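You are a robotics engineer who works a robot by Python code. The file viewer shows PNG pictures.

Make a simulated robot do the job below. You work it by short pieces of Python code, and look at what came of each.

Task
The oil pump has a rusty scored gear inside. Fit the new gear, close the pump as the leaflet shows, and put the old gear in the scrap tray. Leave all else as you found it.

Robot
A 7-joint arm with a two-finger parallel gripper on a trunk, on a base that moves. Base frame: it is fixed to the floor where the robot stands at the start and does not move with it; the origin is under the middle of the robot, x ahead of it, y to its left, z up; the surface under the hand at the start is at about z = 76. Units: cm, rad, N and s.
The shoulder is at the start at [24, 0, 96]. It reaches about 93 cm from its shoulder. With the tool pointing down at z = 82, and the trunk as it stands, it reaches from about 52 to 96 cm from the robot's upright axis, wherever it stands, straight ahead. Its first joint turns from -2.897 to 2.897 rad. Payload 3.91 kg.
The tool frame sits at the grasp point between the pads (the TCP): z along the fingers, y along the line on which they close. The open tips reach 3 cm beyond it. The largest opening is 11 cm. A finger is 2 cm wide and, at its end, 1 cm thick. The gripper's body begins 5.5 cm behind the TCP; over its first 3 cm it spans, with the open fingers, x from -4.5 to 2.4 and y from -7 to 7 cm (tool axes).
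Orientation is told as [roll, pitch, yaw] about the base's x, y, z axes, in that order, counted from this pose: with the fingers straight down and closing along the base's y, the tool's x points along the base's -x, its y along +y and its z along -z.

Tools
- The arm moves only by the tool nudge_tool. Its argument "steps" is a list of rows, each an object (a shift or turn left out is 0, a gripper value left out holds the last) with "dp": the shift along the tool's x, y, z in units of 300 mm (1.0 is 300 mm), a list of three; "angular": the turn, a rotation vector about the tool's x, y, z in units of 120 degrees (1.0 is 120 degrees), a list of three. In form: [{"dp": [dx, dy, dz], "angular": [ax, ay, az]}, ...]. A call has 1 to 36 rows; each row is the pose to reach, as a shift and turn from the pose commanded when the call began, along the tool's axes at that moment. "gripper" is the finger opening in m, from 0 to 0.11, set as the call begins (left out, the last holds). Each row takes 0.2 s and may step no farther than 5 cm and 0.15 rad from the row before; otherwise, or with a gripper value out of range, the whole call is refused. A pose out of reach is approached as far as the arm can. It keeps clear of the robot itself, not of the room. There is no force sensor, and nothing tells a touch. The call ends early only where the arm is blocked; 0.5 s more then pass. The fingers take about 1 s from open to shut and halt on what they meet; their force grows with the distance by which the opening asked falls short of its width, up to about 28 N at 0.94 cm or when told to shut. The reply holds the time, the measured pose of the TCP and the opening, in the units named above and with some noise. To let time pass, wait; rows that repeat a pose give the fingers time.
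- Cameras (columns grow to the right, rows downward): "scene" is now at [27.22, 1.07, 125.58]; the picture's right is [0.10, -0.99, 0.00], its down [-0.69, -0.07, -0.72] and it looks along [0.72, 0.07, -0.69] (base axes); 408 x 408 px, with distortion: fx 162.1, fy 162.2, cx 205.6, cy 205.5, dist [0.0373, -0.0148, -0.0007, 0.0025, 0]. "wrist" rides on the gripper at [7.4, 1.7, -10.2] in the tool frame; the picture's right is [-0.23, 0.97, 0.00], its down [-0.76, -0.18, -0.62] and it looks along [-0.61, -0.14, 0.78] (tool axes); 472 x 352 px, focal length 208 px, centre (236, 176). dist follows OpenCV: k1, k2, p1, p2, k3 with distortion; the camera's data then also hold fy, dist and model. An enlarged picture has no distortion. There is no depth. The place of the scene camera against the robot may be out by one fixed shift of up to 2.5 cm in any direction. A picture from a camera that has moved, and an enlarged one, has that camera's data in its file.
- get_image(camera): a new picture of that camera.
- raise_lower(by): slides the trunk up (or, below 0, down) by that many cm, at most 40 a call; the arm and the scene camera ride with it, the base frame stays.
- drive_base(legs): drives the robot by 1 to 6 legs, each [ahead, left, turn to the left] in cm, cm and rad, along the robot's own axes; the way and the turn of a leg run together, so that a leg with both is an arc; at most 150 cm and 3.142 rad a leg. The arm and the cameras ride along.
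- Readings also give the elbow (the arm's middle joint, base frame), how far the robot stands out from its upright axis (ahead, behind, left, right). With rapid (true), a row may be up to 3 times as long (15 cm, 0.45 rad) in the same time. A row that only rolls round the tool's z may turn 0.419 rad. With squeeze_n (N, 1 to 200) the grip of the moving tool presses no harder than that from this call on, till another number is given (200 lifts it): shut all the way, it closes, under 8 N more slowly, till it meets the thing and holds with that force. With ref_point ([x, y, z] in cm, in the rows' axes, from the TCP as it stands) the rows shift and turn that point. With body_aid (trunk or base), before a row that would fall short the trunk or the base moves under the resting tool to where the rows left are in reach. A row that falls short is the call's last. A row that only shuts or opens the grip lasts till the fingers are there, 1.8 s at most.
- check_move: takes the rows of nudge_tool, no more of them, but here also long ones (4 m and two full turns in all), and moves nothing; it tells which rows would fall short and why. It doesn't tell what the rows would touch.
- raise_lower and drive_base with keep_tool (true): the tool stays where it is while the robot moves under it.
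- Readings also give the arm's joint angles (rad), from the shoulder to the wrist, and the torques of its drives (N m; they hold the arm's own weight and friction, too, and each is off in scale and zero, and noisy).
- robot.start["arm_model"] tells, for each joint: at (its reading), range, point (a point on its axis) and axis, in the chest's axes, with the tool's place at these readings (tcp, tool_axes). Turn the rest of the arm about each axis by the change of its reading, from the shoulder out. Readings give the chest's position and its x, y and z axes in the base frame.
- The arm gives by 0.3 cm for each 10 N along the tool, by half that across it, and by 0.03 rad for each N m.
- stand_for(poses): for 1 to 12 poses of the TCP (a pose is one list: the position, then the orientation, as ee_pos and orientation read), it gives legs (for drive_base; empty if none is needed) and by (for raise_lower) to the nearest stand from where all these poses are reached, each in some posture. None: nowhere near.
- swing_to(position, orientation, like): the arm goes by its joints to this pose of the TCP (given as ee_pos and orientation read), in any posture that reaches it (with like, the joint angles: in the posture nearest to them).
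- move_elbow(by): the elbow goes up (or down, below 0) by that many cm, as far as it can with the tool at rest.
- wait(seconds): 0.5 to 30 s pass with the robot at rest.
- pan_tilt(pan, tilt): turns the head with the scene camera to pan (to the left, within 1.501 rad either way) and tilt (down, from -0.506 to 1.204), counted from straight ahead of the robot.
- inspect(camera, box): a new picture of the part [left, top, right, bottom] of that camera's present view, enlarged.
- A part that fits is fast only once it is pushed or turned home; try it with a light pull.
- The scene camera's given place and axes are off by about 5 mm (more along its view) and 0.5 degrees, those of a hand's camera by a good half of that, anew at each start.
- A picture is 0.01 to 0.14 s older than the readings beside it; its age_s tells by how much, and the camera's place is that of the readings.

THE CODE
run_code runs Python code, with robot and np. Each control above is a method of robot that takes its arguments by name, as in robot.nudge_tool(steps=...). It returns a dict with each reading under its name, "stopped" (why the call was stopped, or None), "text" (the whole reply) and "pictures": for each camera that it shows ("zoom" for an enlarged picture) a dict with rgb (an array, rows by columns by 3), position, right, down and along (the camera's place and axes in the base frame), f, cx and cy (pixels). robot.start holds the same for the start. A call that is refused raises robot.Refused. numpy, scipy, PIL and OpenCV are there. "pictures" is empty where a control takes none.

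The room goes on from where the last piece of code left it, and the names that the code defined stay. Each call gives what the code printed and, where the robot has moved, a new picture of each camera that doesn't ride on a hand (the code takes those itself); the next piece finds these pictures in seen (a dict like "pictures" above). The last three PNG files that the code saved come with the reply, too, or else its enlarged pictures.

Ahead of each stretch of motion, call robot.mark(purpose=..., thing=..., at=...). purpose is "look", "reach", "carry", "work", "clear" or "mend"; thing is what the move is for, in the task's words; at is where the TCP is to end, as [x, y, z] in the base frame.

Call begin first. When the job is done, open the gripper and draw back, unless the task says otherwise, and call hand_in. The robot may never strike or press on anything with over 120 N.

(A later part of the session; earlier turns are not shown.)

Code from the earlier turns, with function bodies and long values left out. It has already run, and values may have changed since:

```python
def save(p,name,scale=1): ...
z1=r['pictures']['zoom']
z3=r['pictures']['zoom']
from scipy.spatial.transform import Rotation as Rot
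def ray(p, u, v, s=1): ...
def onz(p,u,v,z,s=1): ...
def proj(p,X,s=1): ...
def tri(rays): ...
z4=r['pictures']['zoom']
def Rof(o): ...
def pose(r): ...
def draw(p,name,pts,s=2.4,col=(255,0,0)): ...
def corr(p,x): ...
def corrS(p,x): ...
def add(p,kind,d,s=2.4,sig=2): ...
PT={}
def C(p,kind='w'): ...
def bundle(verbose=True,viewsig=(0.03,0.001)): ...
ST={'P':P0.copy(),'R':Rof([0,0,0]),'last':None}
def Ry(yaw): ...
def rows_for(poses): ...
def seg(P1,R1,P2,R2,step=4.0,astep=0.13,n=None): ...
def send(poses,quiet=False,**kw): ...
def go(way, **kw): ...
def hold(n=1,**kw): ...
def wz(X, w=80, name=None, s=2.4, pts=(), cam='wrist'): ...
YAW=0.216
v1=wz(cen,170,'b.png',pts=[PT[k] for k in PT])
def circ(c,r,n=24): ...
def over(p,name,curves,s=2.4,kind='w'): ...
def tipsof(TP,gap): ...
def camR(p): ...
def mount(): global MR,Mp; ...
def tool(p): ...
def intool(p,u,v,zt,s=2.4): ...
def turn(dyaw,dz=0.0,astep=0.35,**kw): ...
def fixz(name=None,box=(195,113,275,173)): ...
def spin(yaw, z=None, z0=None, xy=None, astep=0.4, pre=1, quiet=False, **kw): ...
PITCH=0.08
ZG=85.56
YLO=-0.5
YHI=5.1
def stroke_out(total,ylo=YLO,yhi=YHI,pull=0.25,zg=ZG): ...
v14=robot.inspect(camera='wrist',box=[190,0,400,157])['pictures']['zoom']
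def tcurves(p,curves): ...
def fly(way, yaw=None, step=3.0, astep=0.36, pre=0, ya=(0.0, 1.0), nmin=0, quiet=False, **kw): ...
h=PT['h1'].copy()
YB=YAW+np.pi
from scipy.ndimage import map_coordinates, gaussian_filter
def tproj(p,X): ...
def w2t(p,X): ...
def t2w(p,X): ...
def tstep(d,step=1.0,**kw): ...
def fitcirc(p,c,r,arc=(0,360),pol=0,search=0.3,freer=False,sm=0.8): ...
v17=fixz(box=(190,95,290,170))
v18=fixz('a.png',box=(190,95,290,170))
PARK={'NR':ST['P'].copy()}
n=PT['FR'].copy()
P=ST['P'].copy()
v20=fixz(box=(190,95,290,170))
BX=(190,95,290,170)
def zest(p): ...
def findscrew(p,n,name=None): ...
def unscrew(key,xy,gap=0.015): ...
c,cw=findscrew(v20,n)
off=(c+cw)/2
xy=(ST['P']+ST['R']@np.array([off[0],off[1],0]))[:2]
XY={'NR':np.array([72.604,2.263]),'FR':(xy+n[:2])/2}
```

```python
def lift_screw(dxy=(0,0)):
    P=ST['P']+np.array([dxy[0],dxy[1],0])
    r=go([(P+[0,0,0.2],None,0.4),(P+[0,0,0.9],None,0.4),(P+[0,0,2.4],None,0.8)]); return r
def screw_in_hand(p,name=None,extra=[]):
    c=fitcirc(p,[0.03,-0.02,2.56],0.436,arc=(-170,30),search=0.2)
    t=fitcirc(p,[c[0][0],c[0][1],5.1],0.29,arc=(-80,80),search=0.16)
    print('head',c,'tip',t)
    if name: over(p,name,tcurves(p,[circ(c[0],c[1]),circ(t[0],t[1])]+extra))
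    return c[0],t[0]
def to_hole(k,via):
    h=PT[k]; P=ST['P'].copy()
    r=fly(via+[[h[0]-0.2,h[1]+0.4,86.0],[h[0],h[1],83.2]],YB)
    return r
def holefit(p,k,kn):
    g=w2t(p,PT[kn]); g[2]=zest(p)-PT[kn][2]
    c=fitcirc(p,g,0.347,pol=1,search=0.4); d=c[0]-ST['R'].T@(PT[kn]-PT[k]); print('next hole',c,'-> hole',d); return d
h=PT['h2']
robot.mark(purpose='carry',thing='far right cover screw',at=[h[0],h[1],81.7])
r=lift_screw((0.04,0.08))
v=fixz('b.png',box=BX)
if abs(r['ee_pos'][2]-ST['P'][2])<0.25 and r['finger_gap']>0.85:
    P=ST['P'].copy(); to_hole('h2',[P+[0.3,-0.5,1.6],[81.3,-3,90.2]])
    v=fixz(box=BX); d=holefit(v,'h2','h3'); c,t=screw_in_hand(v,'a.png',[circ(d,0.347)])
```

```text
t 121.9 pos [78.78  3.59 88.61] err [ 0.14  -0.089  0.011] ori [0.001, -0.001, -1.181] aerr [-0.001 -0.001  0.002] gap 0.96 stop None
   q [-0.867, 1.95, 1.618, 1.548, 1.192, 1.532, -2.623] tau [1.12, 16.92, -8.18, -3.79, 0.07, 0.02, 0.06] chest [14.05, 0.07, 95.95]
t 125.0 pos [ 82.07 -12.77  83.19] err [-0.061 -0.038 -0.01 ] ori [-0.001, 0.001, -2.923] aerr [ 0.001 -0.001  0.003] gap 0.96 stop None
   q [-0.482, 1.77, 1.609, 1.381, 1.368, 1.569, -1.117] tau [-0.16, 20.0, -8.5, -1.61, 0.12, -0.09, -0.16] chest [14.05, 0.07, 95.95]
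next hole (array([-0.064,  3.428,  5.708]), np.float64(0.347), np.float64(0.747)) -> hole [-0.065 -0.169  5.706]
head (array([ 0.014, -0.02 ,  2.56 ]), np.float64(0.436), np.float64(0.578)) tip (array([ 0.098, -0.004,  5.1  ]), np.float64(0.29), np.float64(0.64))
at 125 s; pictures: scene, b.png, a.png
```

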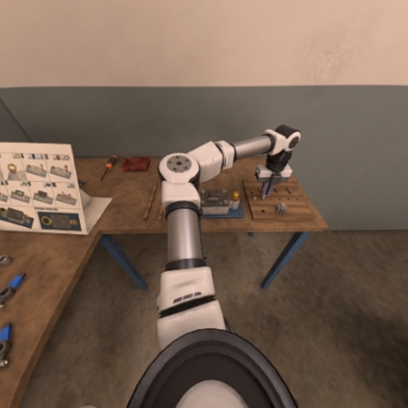

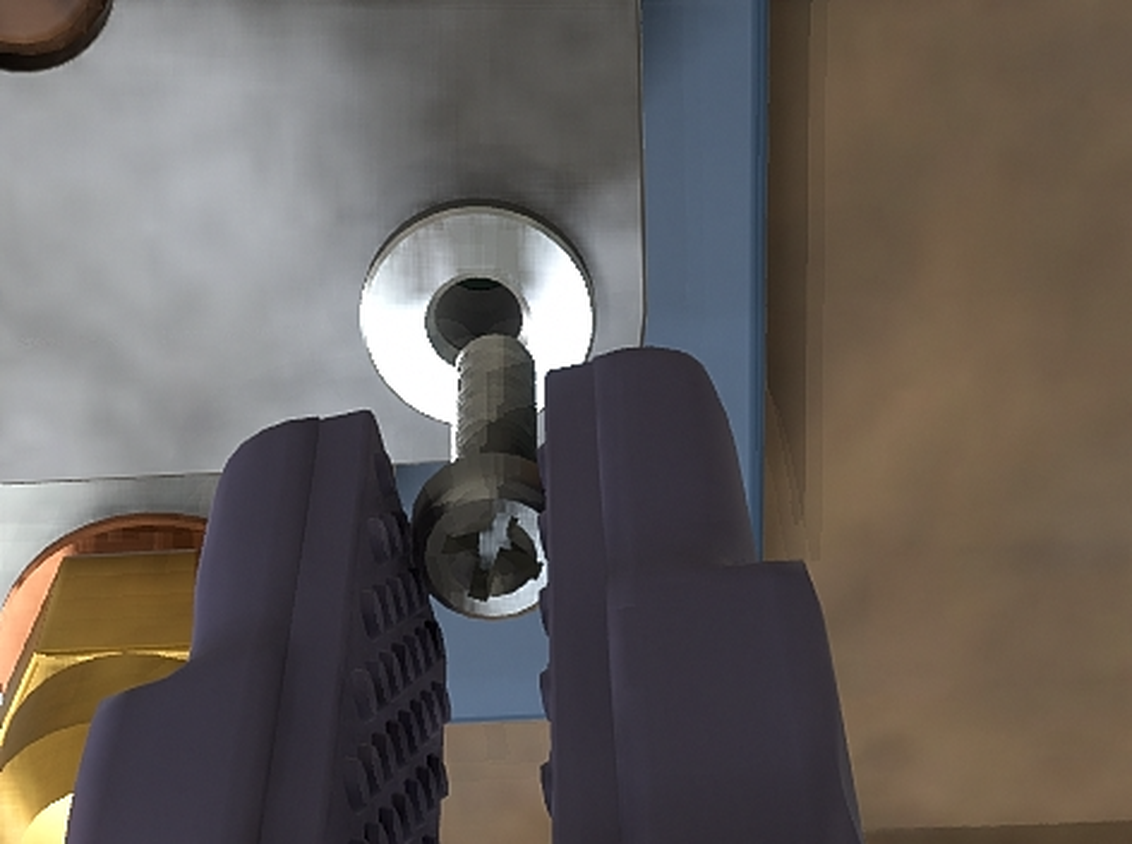

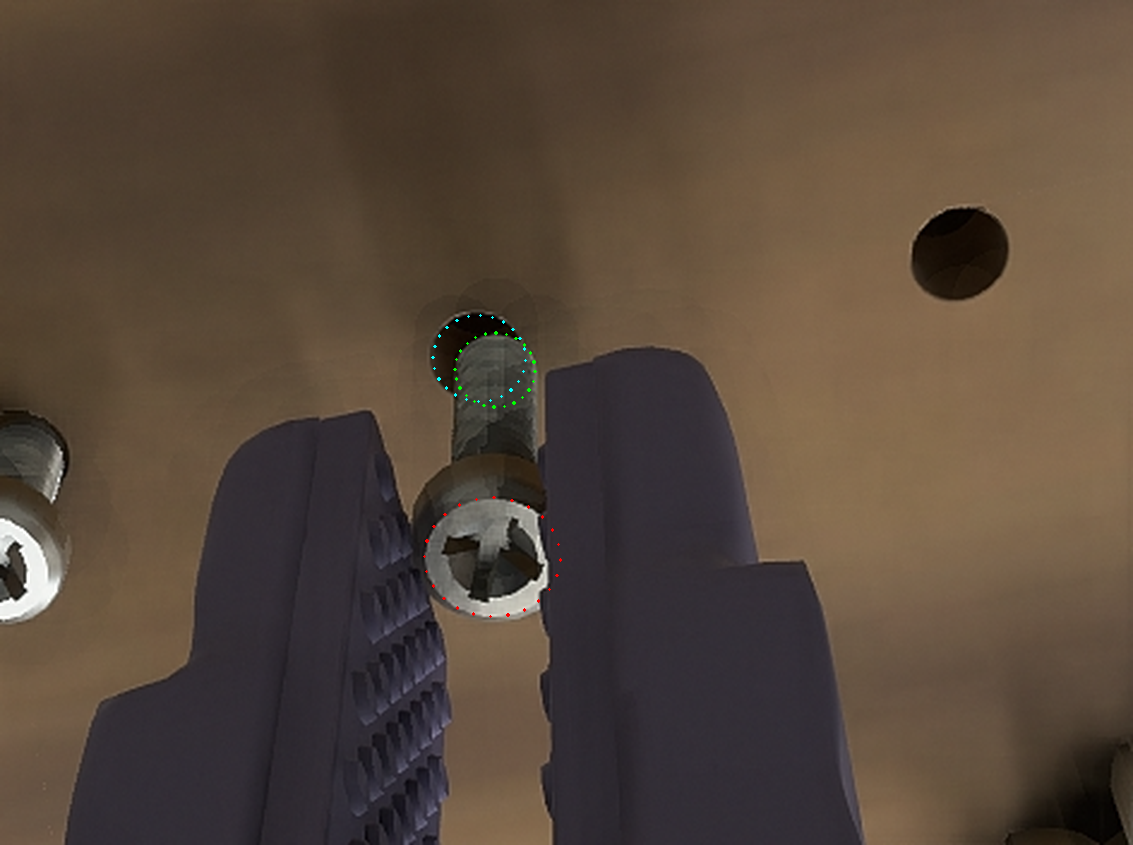

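```python
def holefit(p,k,kn):
    g=w2t(p,PT[kn]); g[2]=zest(p)-PT[kn][2]
    c=fitcirc(p,g,0.347,pol=1,search=0.4); d=c[0]-ST['R'].T@(PT[kn]-PT[k]) if kn in('h2','h3','h4') else None
    if d is None:
        c=fitcirc(p,g,0.44,pol=1,search=0.4,freer=True); d=c[0]-ST['R'].T@(PT[kn]-PT[k])
    print('next hole',c,'-> hole',d); return d+np.array([0.025,-0.005,0])
def park(k,kn,d,t):
    e=d-t; tstep([0.8*e[0],0.75*e[1],ST['P'][2]-82.85],0.3,quiet=True)
    v=fixz(box=BX); d=holefit(v,k,kn); over(v,'a.png',tcurves(v,[circ(d,0.347),circ(t,0.29)]))
    e=d-t; print('left',e[:2])
    if np.hypot(*e[:2])>0.16: return False
    P=ST['P']+ST['R']@np.array([0.9*e[0],0.9*e[1],0.02])
    r=go([(P,None,1),(P-[0,0,0.4],None,0.2),([P[0],P[1],81.72],None,0.4)])
    v=fixz('b.png',box=BX); c=fitcirc(v,[0.03,-0.02,2.56],0.436,arc=(-170,30),search=0.2); print('head',c)
    return True
ok=park('h2','h3',d,t)
```

```text
next hole (array([-0.003,  3.614,  5.324]), np.float64(0.347), np.float64(0.751)) -> hole [-0.004  0.017  5.322]
left [-0.077  0.016]
t 127.1 pos [ 81.93 -12.79  81.75] err [ 0.017 -0.122  0.03 ] ori [-0.001, 0.001, -2.925] aerr [ 0.001 -0.001  0.001] gap 0.96 stop None
   q [-0.487, 1.754, 1.625, 1.4, 1.382, 1.548, -1.124] tau [-0.49, 18.12, -8.55, -2.01, 0.16, -0.14, -0.13] chest [14.05, 0.07, 95.95]
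head (array([ 0.014, -0.02 ,  2.56 ]), np.float64(0.436), np.float64(0.581))
at 127 s; pictures: scene, a.png, b.png
```

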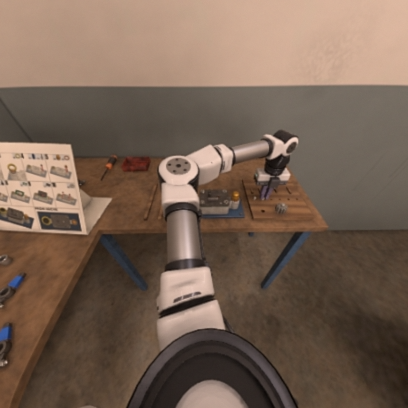

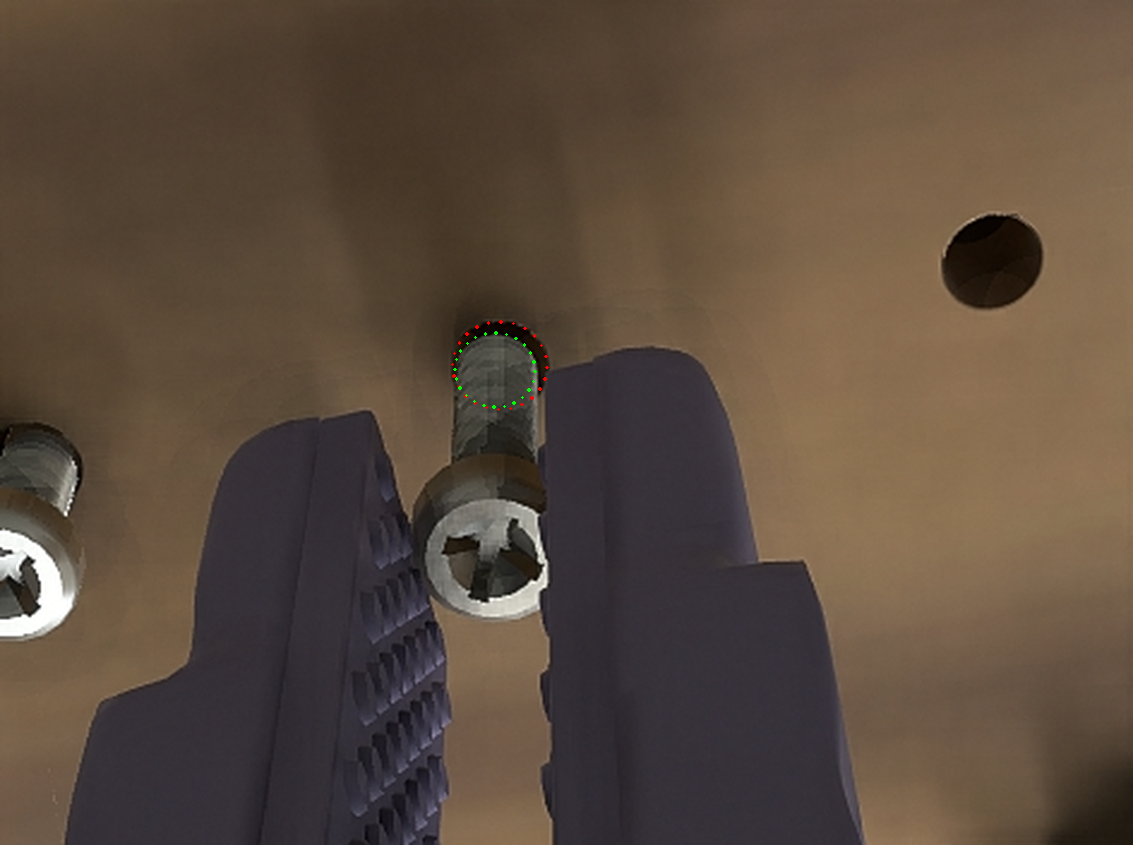

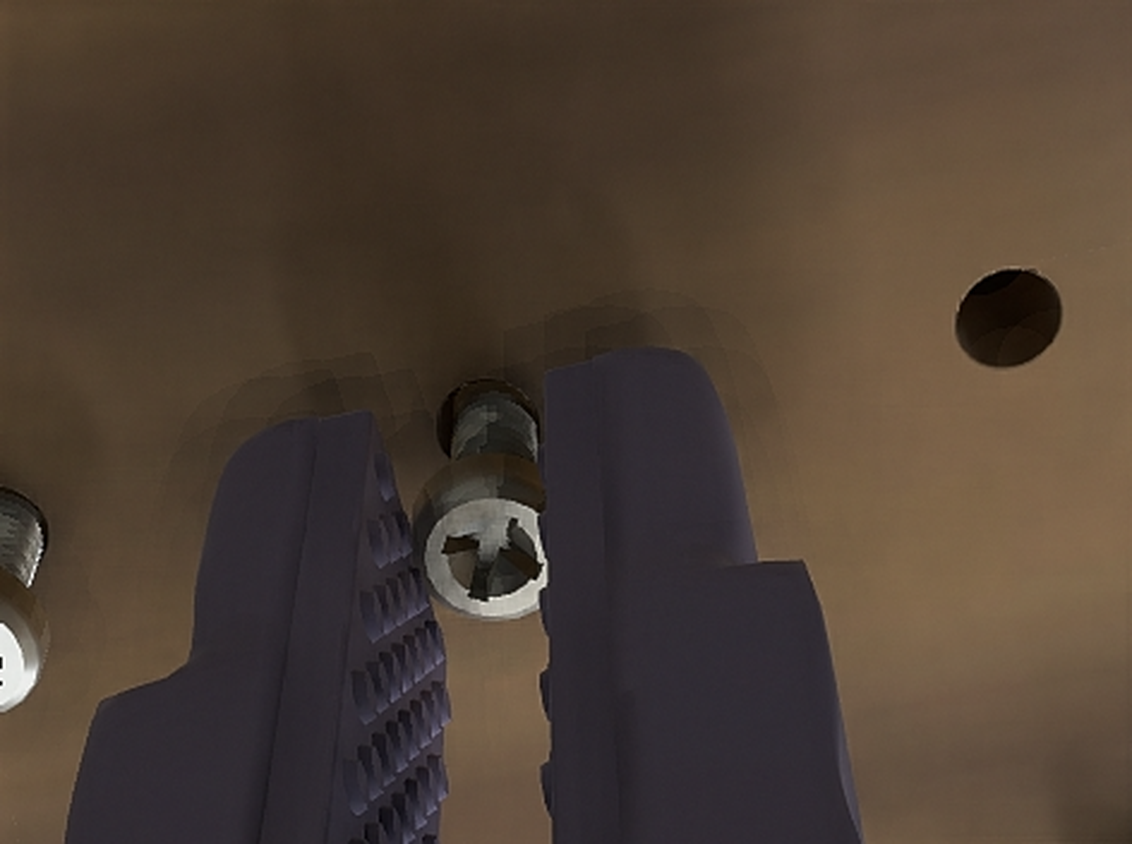

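```python
def T(*a): 
    X,e=tri([ray(C(p,k),u,v,2.4) for p,k,u,v in a]); return np.round(X,2),np.round(e,2)
cen=np.mean([PT[k] for k in('NL','NR','FL','FR')],0); cen[2]=0
YP=np.mean([np.arctan2(*(PT[a]-PT[b])[1::-1])-np.pi/2 for a,b in(('NL','NR'),('FL','FR'))]); print('pump yaw',YP,cen)
RP=Rot.from_rotvec([0,0,YP]).as_matrix()
def w2p(X): return RP.T@(np.array(X)-cen)
def p2w(X): return RP@np.array(X,float)+cen
for k in ('NL','NR','FL','FR','idler','dowN','dowF','cap','gear','h1','h2'): print(k,w2p(PT[k]))
for nm,a in {'tang':[(v14,'w',500,184),(v1,'w',742,507),(z4,'w',758,595)],
 'rib near left':[(v14,'w',243,107),(v1,'w',745,237),(z4,'w',717,358)],'rib far left':[(v14,'w',320,104),(v1,'w',750,300),(z4,'w',737,405)],
 'rib near right':[(v14,'w',256,467),(v1,'w',452,303),(z4,'w',477,467)],'rib far right':[(v14,'w',323,466),(v1,'w',460,364),(z4,'w',497,510)],
 'ring':[(z3,'w',920,438),(z1,'s',205,423)]}.items():
    X,e=T(*a); print(nm,X,e,w2p(X))
```

```text
pump yaw 0.2160945892740479 [74.659  7.301  0.   ]
NL [-3.089  4.495 82.938]
NR [-3.092 -4.488 82.939]
FL [ 3.089  4.491 82.939]
FR [ 3.092 -4.499 82.938]
idler [-0.023 -1.735 82.248]
dowN [-3.39  -2.397 82.248]
dowF [ 3.406  1.798 82.245]
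cap [-0.126 -8.311 84.293]
gear [ -3.594 -26.103  81.63 ]
h1 [  2.998 -17.575  77.515]
h2 [  3.003 -21.169  77.517]
tang [74.3   9.05 85.77] [0.07 0.03 0.08] [ 0.024  1.786 85.77 ]
rib near left [71.61  9.13 83.58] [0.02 0.02 0.02] [-2.586  2.441 83.58 ]
rib far left [72.44  9.33 83.58] [0.07 0.07 0.08] [-1.733  2.458 83.58 ]
rib near right [72.37  5.4  83.84] [0.1  0.02 0.09] [-2.644 -1.366 83.84 ]
rib far right [73.24  5.56 83.74] [0.14 0.04 0.13] [-1.76  -1.396 83.74 ]
ring [72.54 16.27 82.1 ] [0.06 0.06] [-0.147  9.215 82.1  ]
at 127 s; pictures: none, as the robot has not moved
```

```python
robot.mark(purpose='clear',thing='far right cover screw',at=list(ST['P']+[0,0,3]))
r=hold(1,gripper=0.016,quiet=True)
v=fixz('b.png',box=BX); PARK['FR']=ST['P'].copy()
n=PT['FL'].copy(); P=ST['P'].copy()
robot.mark(purpose='reach',thing='far left cover screw',at=[n[0],n[1],85.56])
r=fly([P+[0,0,2.5],[81.8,-9,88.3],[80,1,90.8],[78,9,90.3],[n[0]+0.1,n[1]-0.3,88.8],[n[0],n[1],86.5]],YAW,ya=(0.1,0.95))
v=fixz(box=BX); c,cw=findscrew(v,n,'a.png')
off=(c+cw)/2; xy=(ST['P']+ST['R']@np.array([off[0],off[1],0]))[:2]; print(xy,n)
```

```text
t 133.6 pos [76.71 12.39 86.48] err [-0.004  0.04  -0.02 ] ori [-0.002, -0.001, 0.218] aerr [-0.002 -0.001  0.002] gap 1.59 stop None
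   q [-1.044, 1.721, 1.436, 1.602, 1.414, 1.695, 2.346] tau [0.41, 17.25, -8.76, -1.76, 0.14, -0.11, -0.1] chest [14.05, 0.07, 95.97]
head (array([-0.014,  0.051,  3.548]), np.float64(0.436), np.float64(0.393)) washer (array([0.01 , 0.059, 3.948]), np.float64(0.9), np.float64(0.451))
[76.704 12.404] [76.714 12.35  82.939]
at 134 s; pictures: scene, b.png, a.png
```

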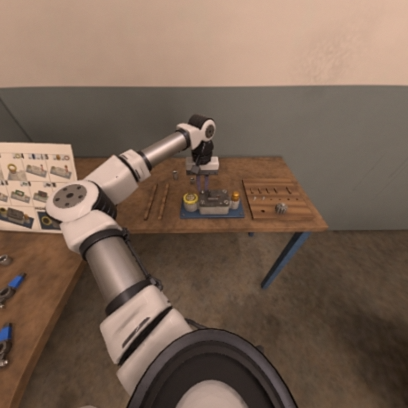

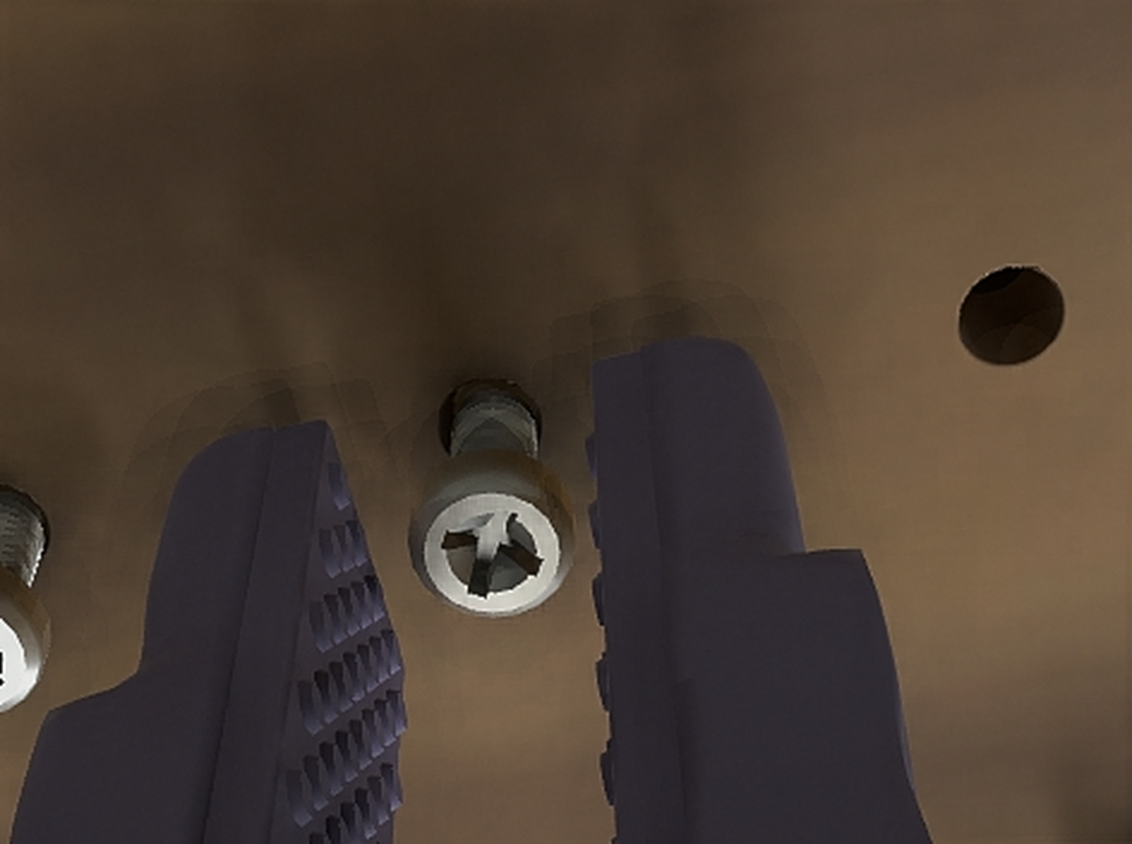

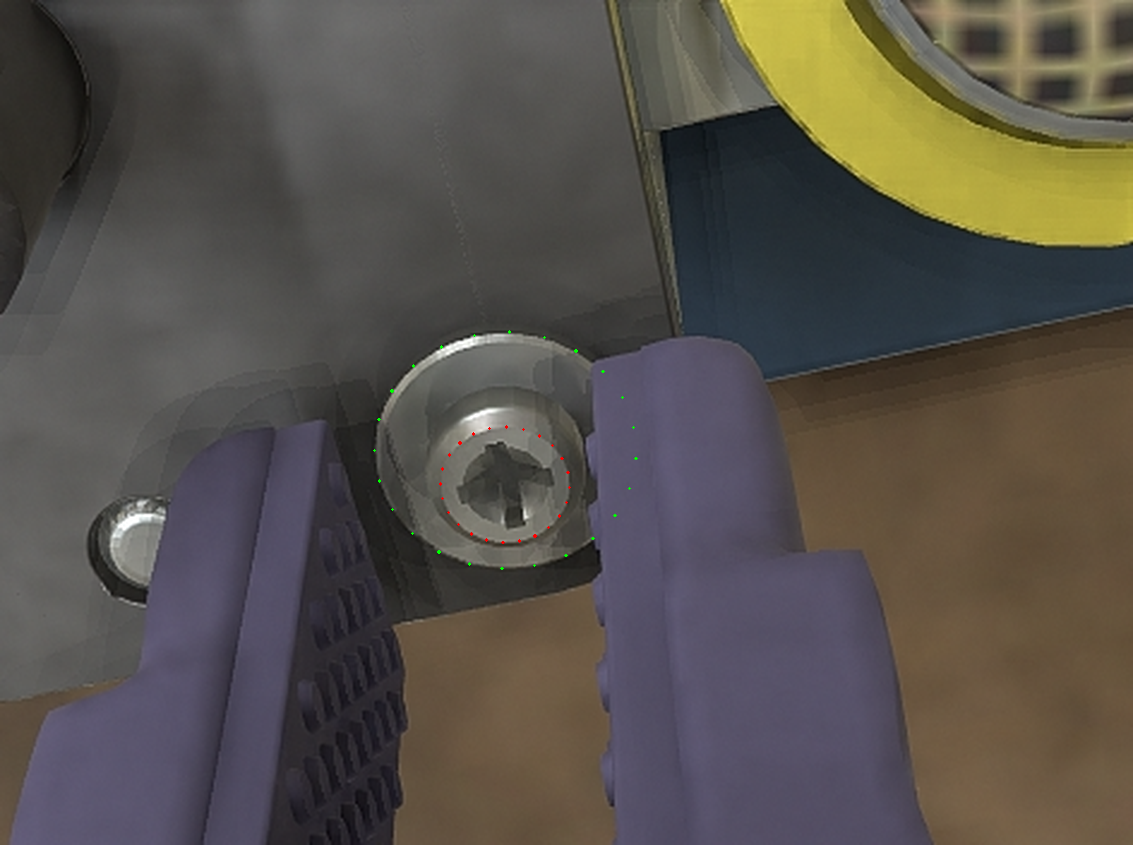

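```python
YLO,YHI=-0.3,5.3
XY['FL']=np.array([76.72,12.39])
tot=unscrew('far left',XY['FL'])
```

```text
t 134.4 pos [76.67 12.48 85.49] err [-0.05  0.09 -0.07] ori [-0.002, -0.003, 0.219] aerr [-0.001 -0.003  0.003] gap 1.58 stop None
   q [-1.047, 1.71, 1.447, 1.609, 1.426, 1.682, 2.342] tau [-0.72, 17.23, -7.8, -0.88, 0.15, 0.02, -0.04] chest [14.04, 0.07, 95.98]
first [76.57, 12.45, 85.68] 0.98 [2.75, 16.76, -8.97, -2.91, -0.43, -0.44, -0.15] -2.677
turns 1.70 e -0.05 [76.65, 12.29, 85.66] 0.96 [2.89, 17.07, -9.76, -3.43, -0.36, -0.6, -0.16] 2.854 -2.686
turns 2.59 e -0.03 [76.71, 12.34, 85.75] 0.97 [0.24, 17.43, -8.83, -2.53, 0.03, -0.19, -0.12] 2.862 -2.681
turns 3.48 e -0.19 [76.78, 12.42, 85.66] 0.96 [0.07, 17.11, -8.16, -2.53, 0.02, -0.32, -0.18] 2.864 -2.677
turns 4.37 e -0.14 [76.74, 12.43, 85.78] 0.94 [0.11, 18.17, -9.41, -3.02, -0.31, 0.44, -0.17] 2.857 -2.684
turns 5.27 e -0.02 [76.71, 12.32, 86.18] 0.96 [0.82, 16.79, -7.91, -3.7, 0.02, -0.01, -0.08] 2.859 -2.681
at 178 s; pictures: scene, a.png, b.png, c.png
```

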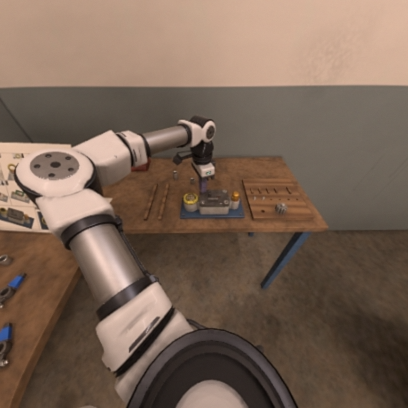

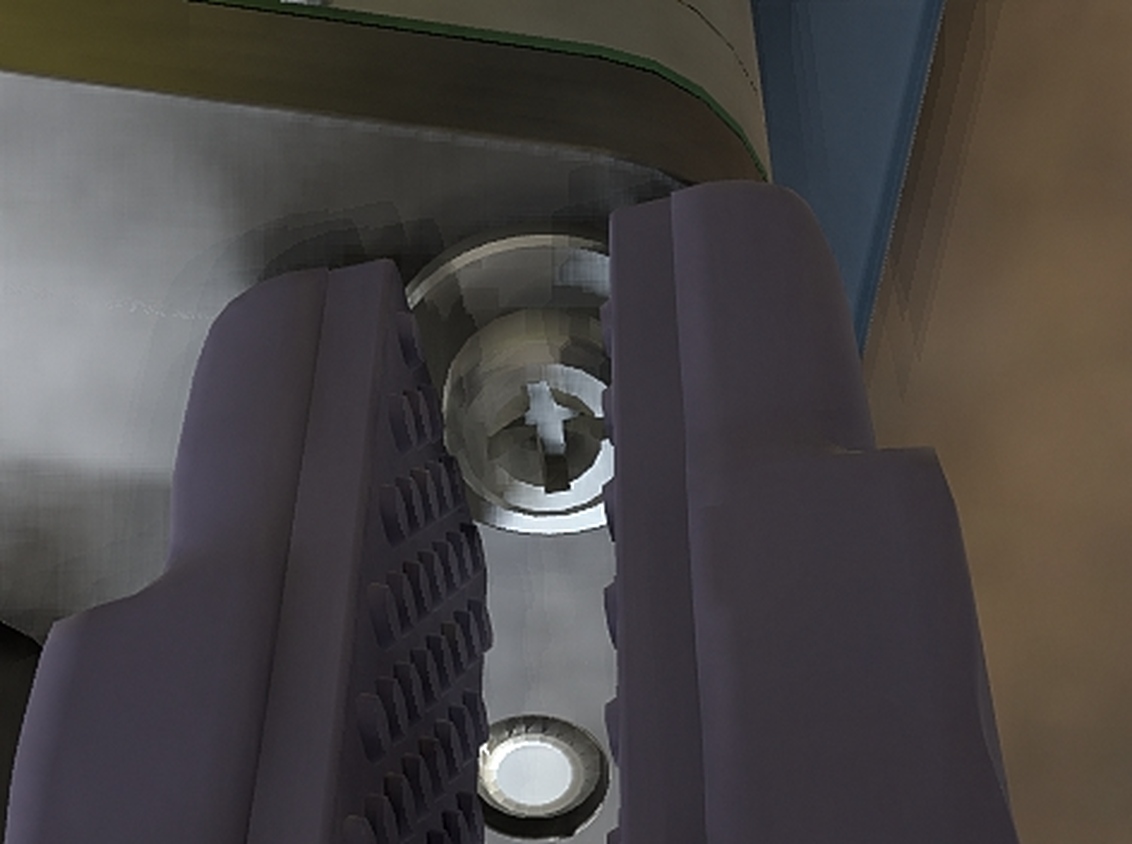

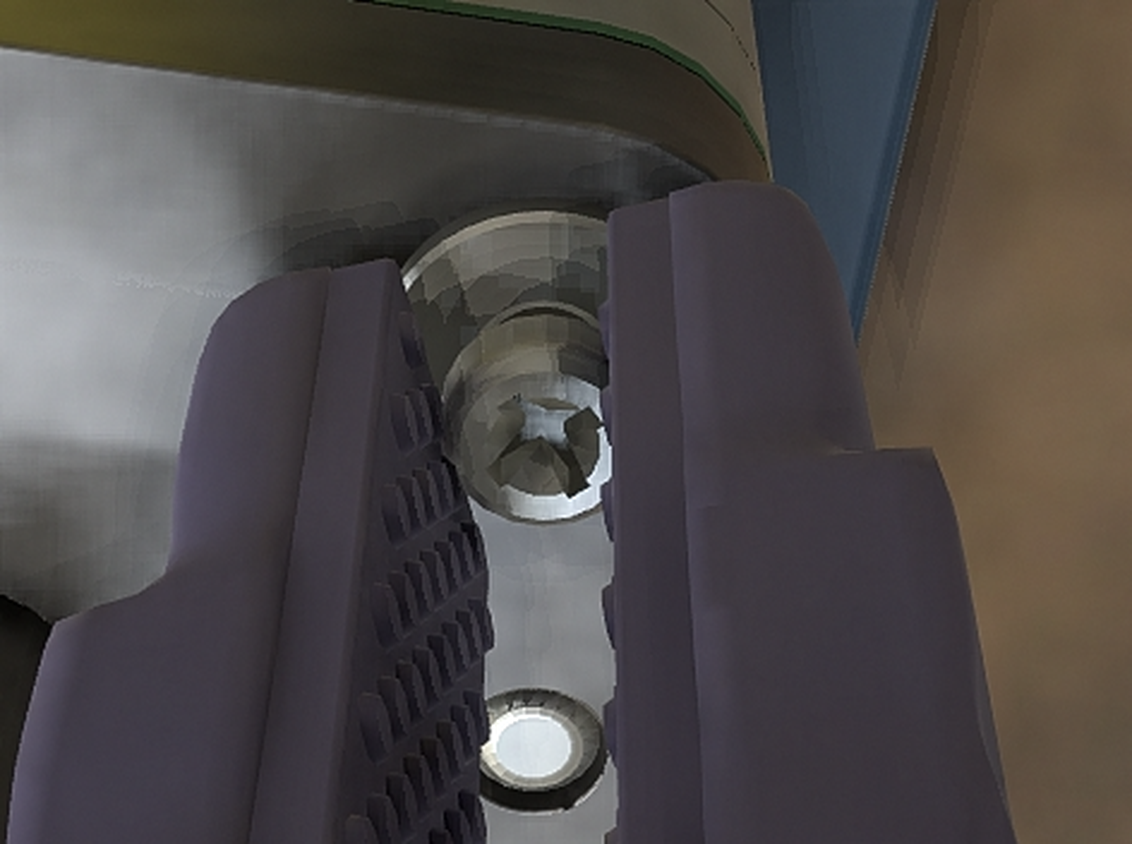

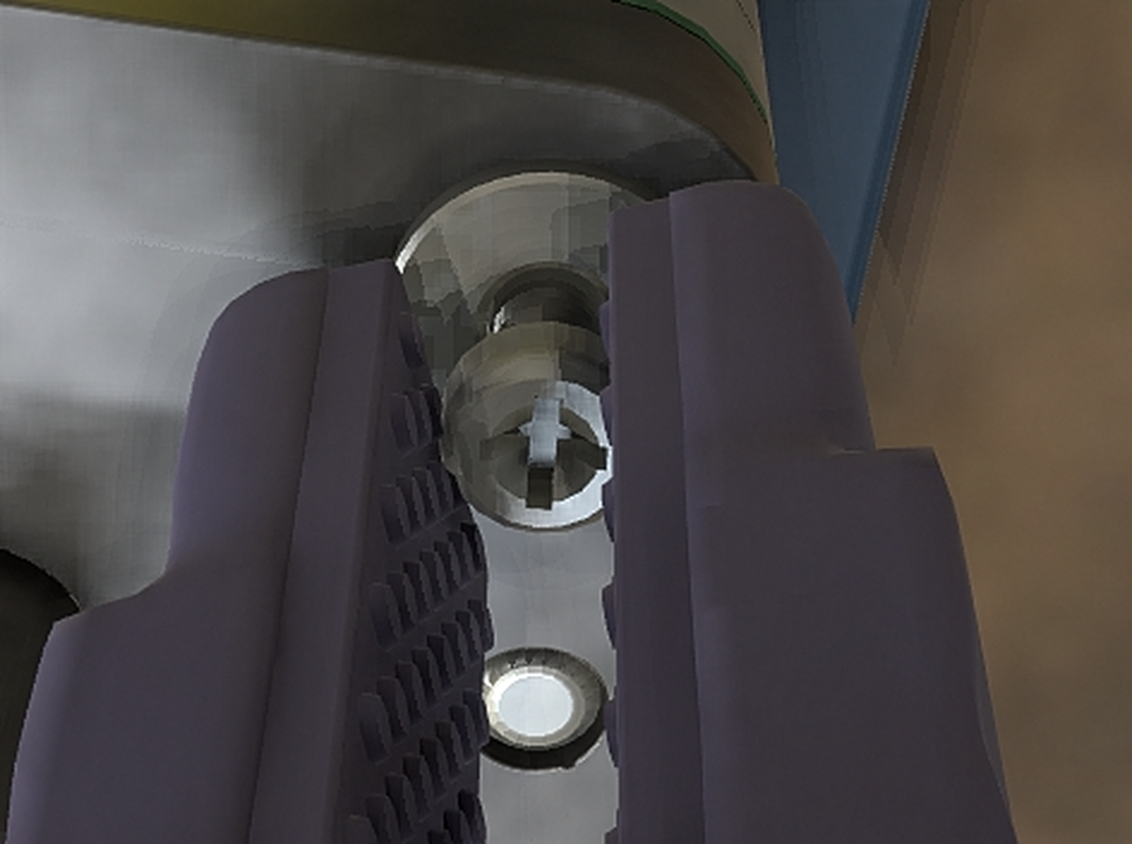

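```python
h=PT['h3']
robot.mark(purpose='carry',thing='far left cover screw',at=[h[0],h[1],81.7])
r=lift_screw()
v=fixz('c.png',box=BX)
if abs(r['ee_pos'][2]-ST['P'][2])<0.25 and r['finger_gap']>0.85:
    P=ST['P'].copy(); to_hole('h3',[P+[0.4,-0.5,1.5],[80,3,90.8],[82,-9,89.3]])
    v=fixz(box=BX); d=holefit(v,'h3','h4'); c,t=screw_in_hand(v)
    if np.hypot(*(d-t)[:2])<0.4: ok=park('h3','h4',d,t)
    else: over(v,'a.png',tcurves(v,[circ(d,0.347),circ(t,0.29)]))
```

```text
t 179.3 pos [76.74 12.32 88.66] err [ 0.02  -0.07   0.059] ori [0.001, -0.004, -0.98] aerr [-0.003 -0.003  0.003] gap 0.96 stop None
   q [-1.049, 1.963, 1.623, 1.58, 1.176, 1.517, -2.67] tau [0.5, 17.03, -7.81, -4.1, 0.26, -0.22, -0.11] chest [14.14, -0.1, 96.04]
t 182.9 pos [ 82.79 -16.22  83.18] err [-0.113  0.025 -0.02 ] ori [0.004, 0.006, -2.93] aerr [-0.003 -0.007 -0.004] gap 0.96 stop None
   q [-0.393, 1.759, 1.607, 1.311, 1.381, 1.578, -1.131] tau [0.95, 19.51, -8.42, -2.45, 0.09, -0.01, -0.13] chest [13.93, -0.1, 95.88]
next hole (array([0.067, 3.434, 5.712]), np.float64(0.347), np.float64(0.76)) -> hole [ 0.07  -0.179  5.712]
head (array([-0.042, -0.04 ,  2.56 ]), np.float64(0.436), np.float64(0.534)) tip (array([ 0.034, -0.016,  5.1  ]), np.float64(0.29), np.float64(0.647))
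next hole (array([0.019, 3.601, 5.357]), np.float64(0.347), np.float64(0.771)) -> hole [ 0.022 -0.011  5.357]
left [ 0.013 -0.   ]
t 185.1 pos [ 82.91 -16.06  81.66] err [-0.026  0.049 -0.06 ] ori [0.002, 0.001, -2.923] aerr [-0.002 -0.001  0.003] gap 0.96 stop None
   q [-0.393, 1.74, 1.623, 1.312, 1.393, 1.562, -1.131] tau [-0.1, 19.45, -8.37, -2.2, 0.18, -0.25, -0.13] chest [13.94, -0.11, 95.88]
head (array([-0.042, -0.04 ,  2.56 ]), np.float64(0.436), np.float64(0.533))
at 185 s; pictures: scene, c.png, a.png, b.png
```

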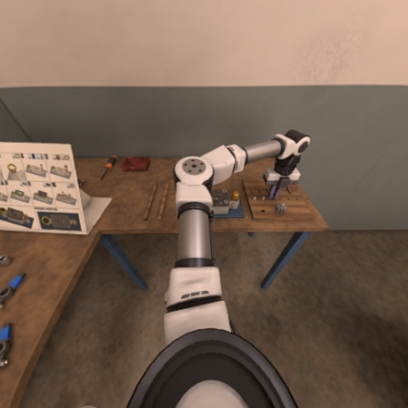

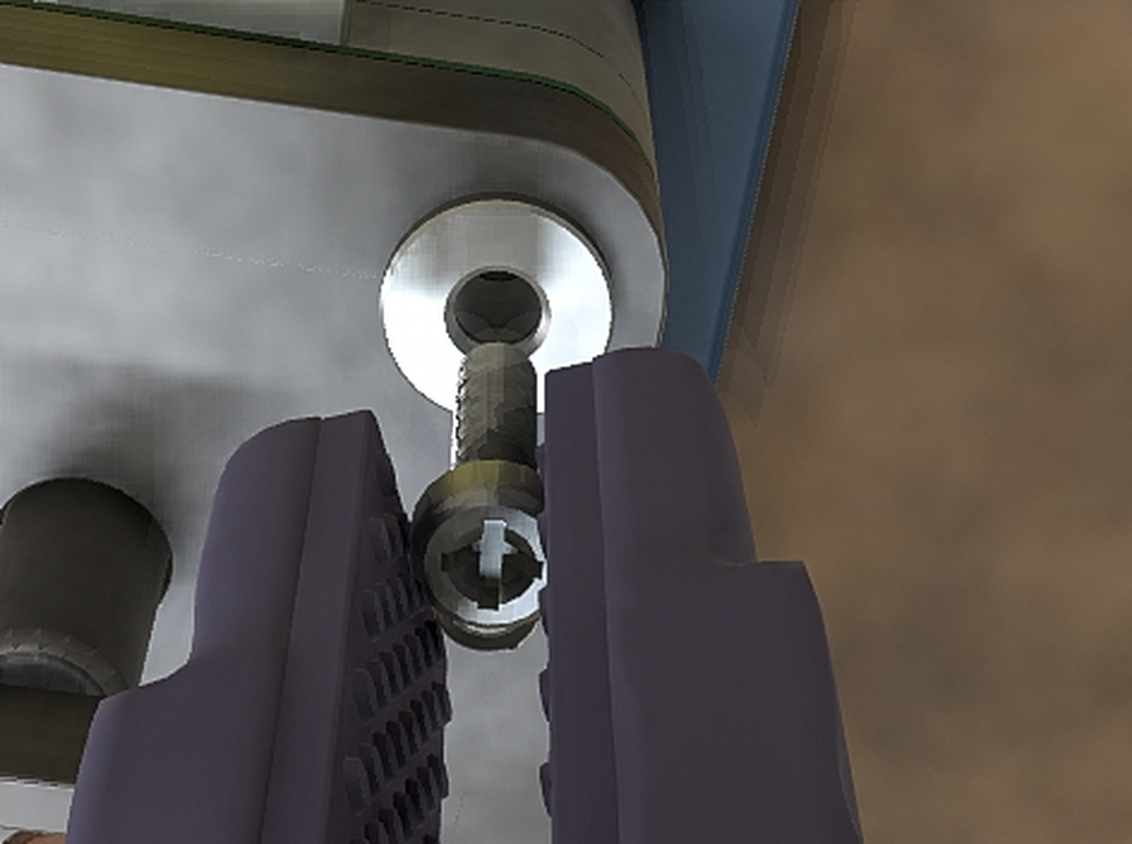

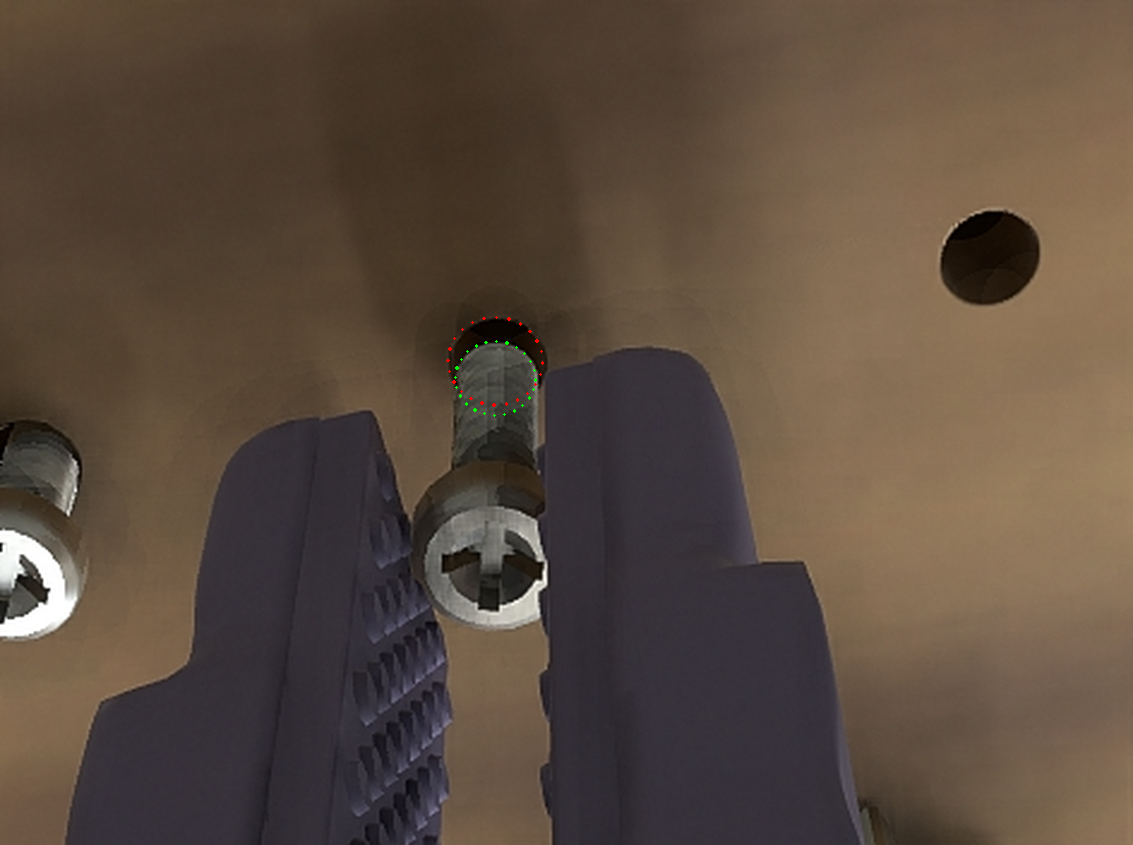

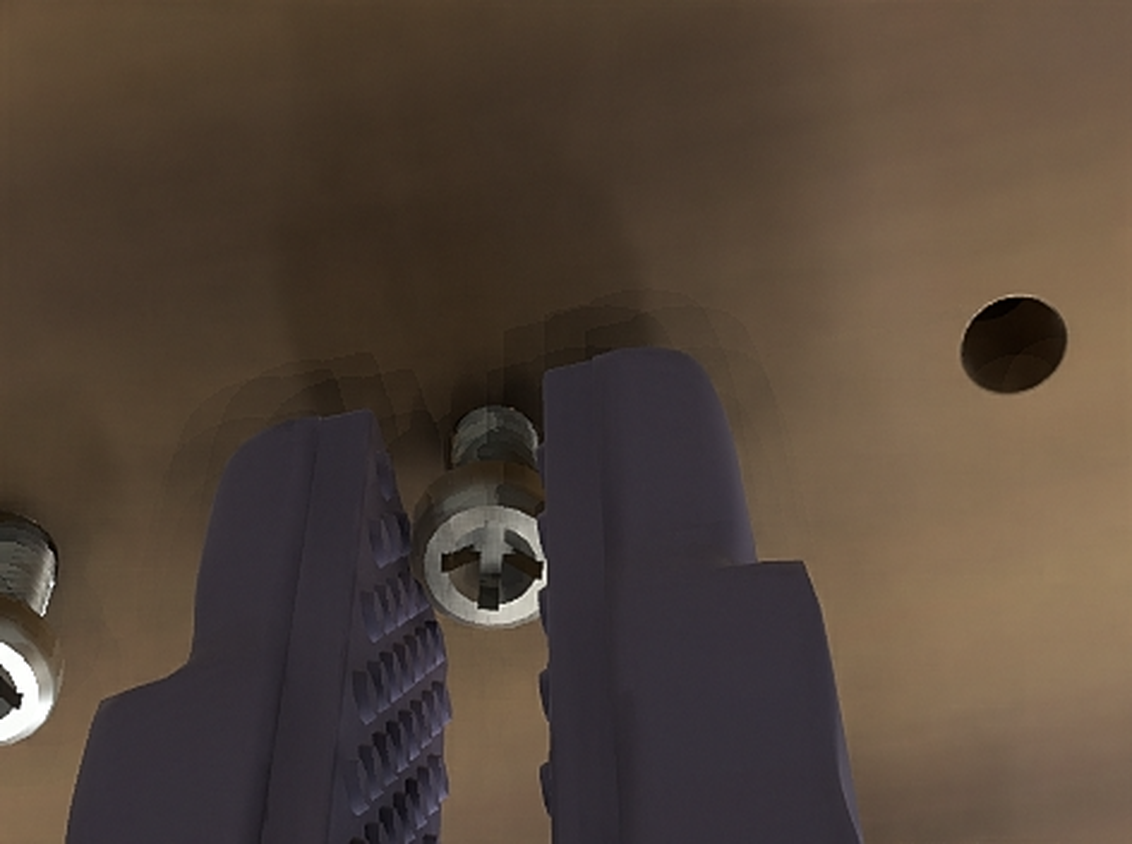

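```python
robot.mark(purpose='clear',thing='far left cover screw',at=list(ST['P']+[0,0,3]))
r=hold(1,gripper=0.0138,quiet=True)
v=fixz('b.png',box=BX); PARK['FL']=ST['P'].copy()
n=PT['NL'].copy(); P=ST['P'].copy()
robot.mark(purpose='reach',thing='near left cover screw',at=[n[0],n[1],85.56])
r=fly([P+[0,0,2.5],[81,-13,88.3],[75,-1,91],[71.3,8,90.5],[n[0],n[1]-0.2,89],[n[0],n[1],86.5]],YAW,ya=(0.1,0.92))
v=fixz(box=BX); c,cw=findscrew(v,n,'a.png')
off=(c+cw)/2; xy=(ST['P']+ST['R']@np.array([off[0],off[1],0]))[:2]; print(xy,n)
v21=robot.inspect(camera='wrist',box=[130,90,290,210])['pictures']['zoom']
over(v21,'c.png',[circ([n[0],n[1],83.6],1.97,60),[p2w([x,y,83.62]) for x in(-2.7,-1.7) for y in np.linspace(-1.5,2.5,9)]])
```

```text
t 191.8 pos [70.48 10.99 86.49] err [-0.198 -0.039 -0.01 ] ori [0.0, 0.001, 0.215] aerr [-0.     0.001 -0.001] gap 1.37 stop None
   q [-1.169, 1.721, 1.4, 1.845, 1.379, 1.691, 2.224] tau [0.51, 16.11, -8.75, -1.75, 0.16, -0.06, -0.17] chest [13.94, -0.11, 95.88]
head (array([-0.119,  0.047,  3.576]), np.float64(0.436), np.float64(0.379)) washer (array([-0.091,  0.051,  3.976]), np.float64(0.9), np.float64(0.392))
[70.771 11.1  ] [70.678 11.029 82.938]
at 192 s; pictures: scene, b.png, a.png, c.png
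```

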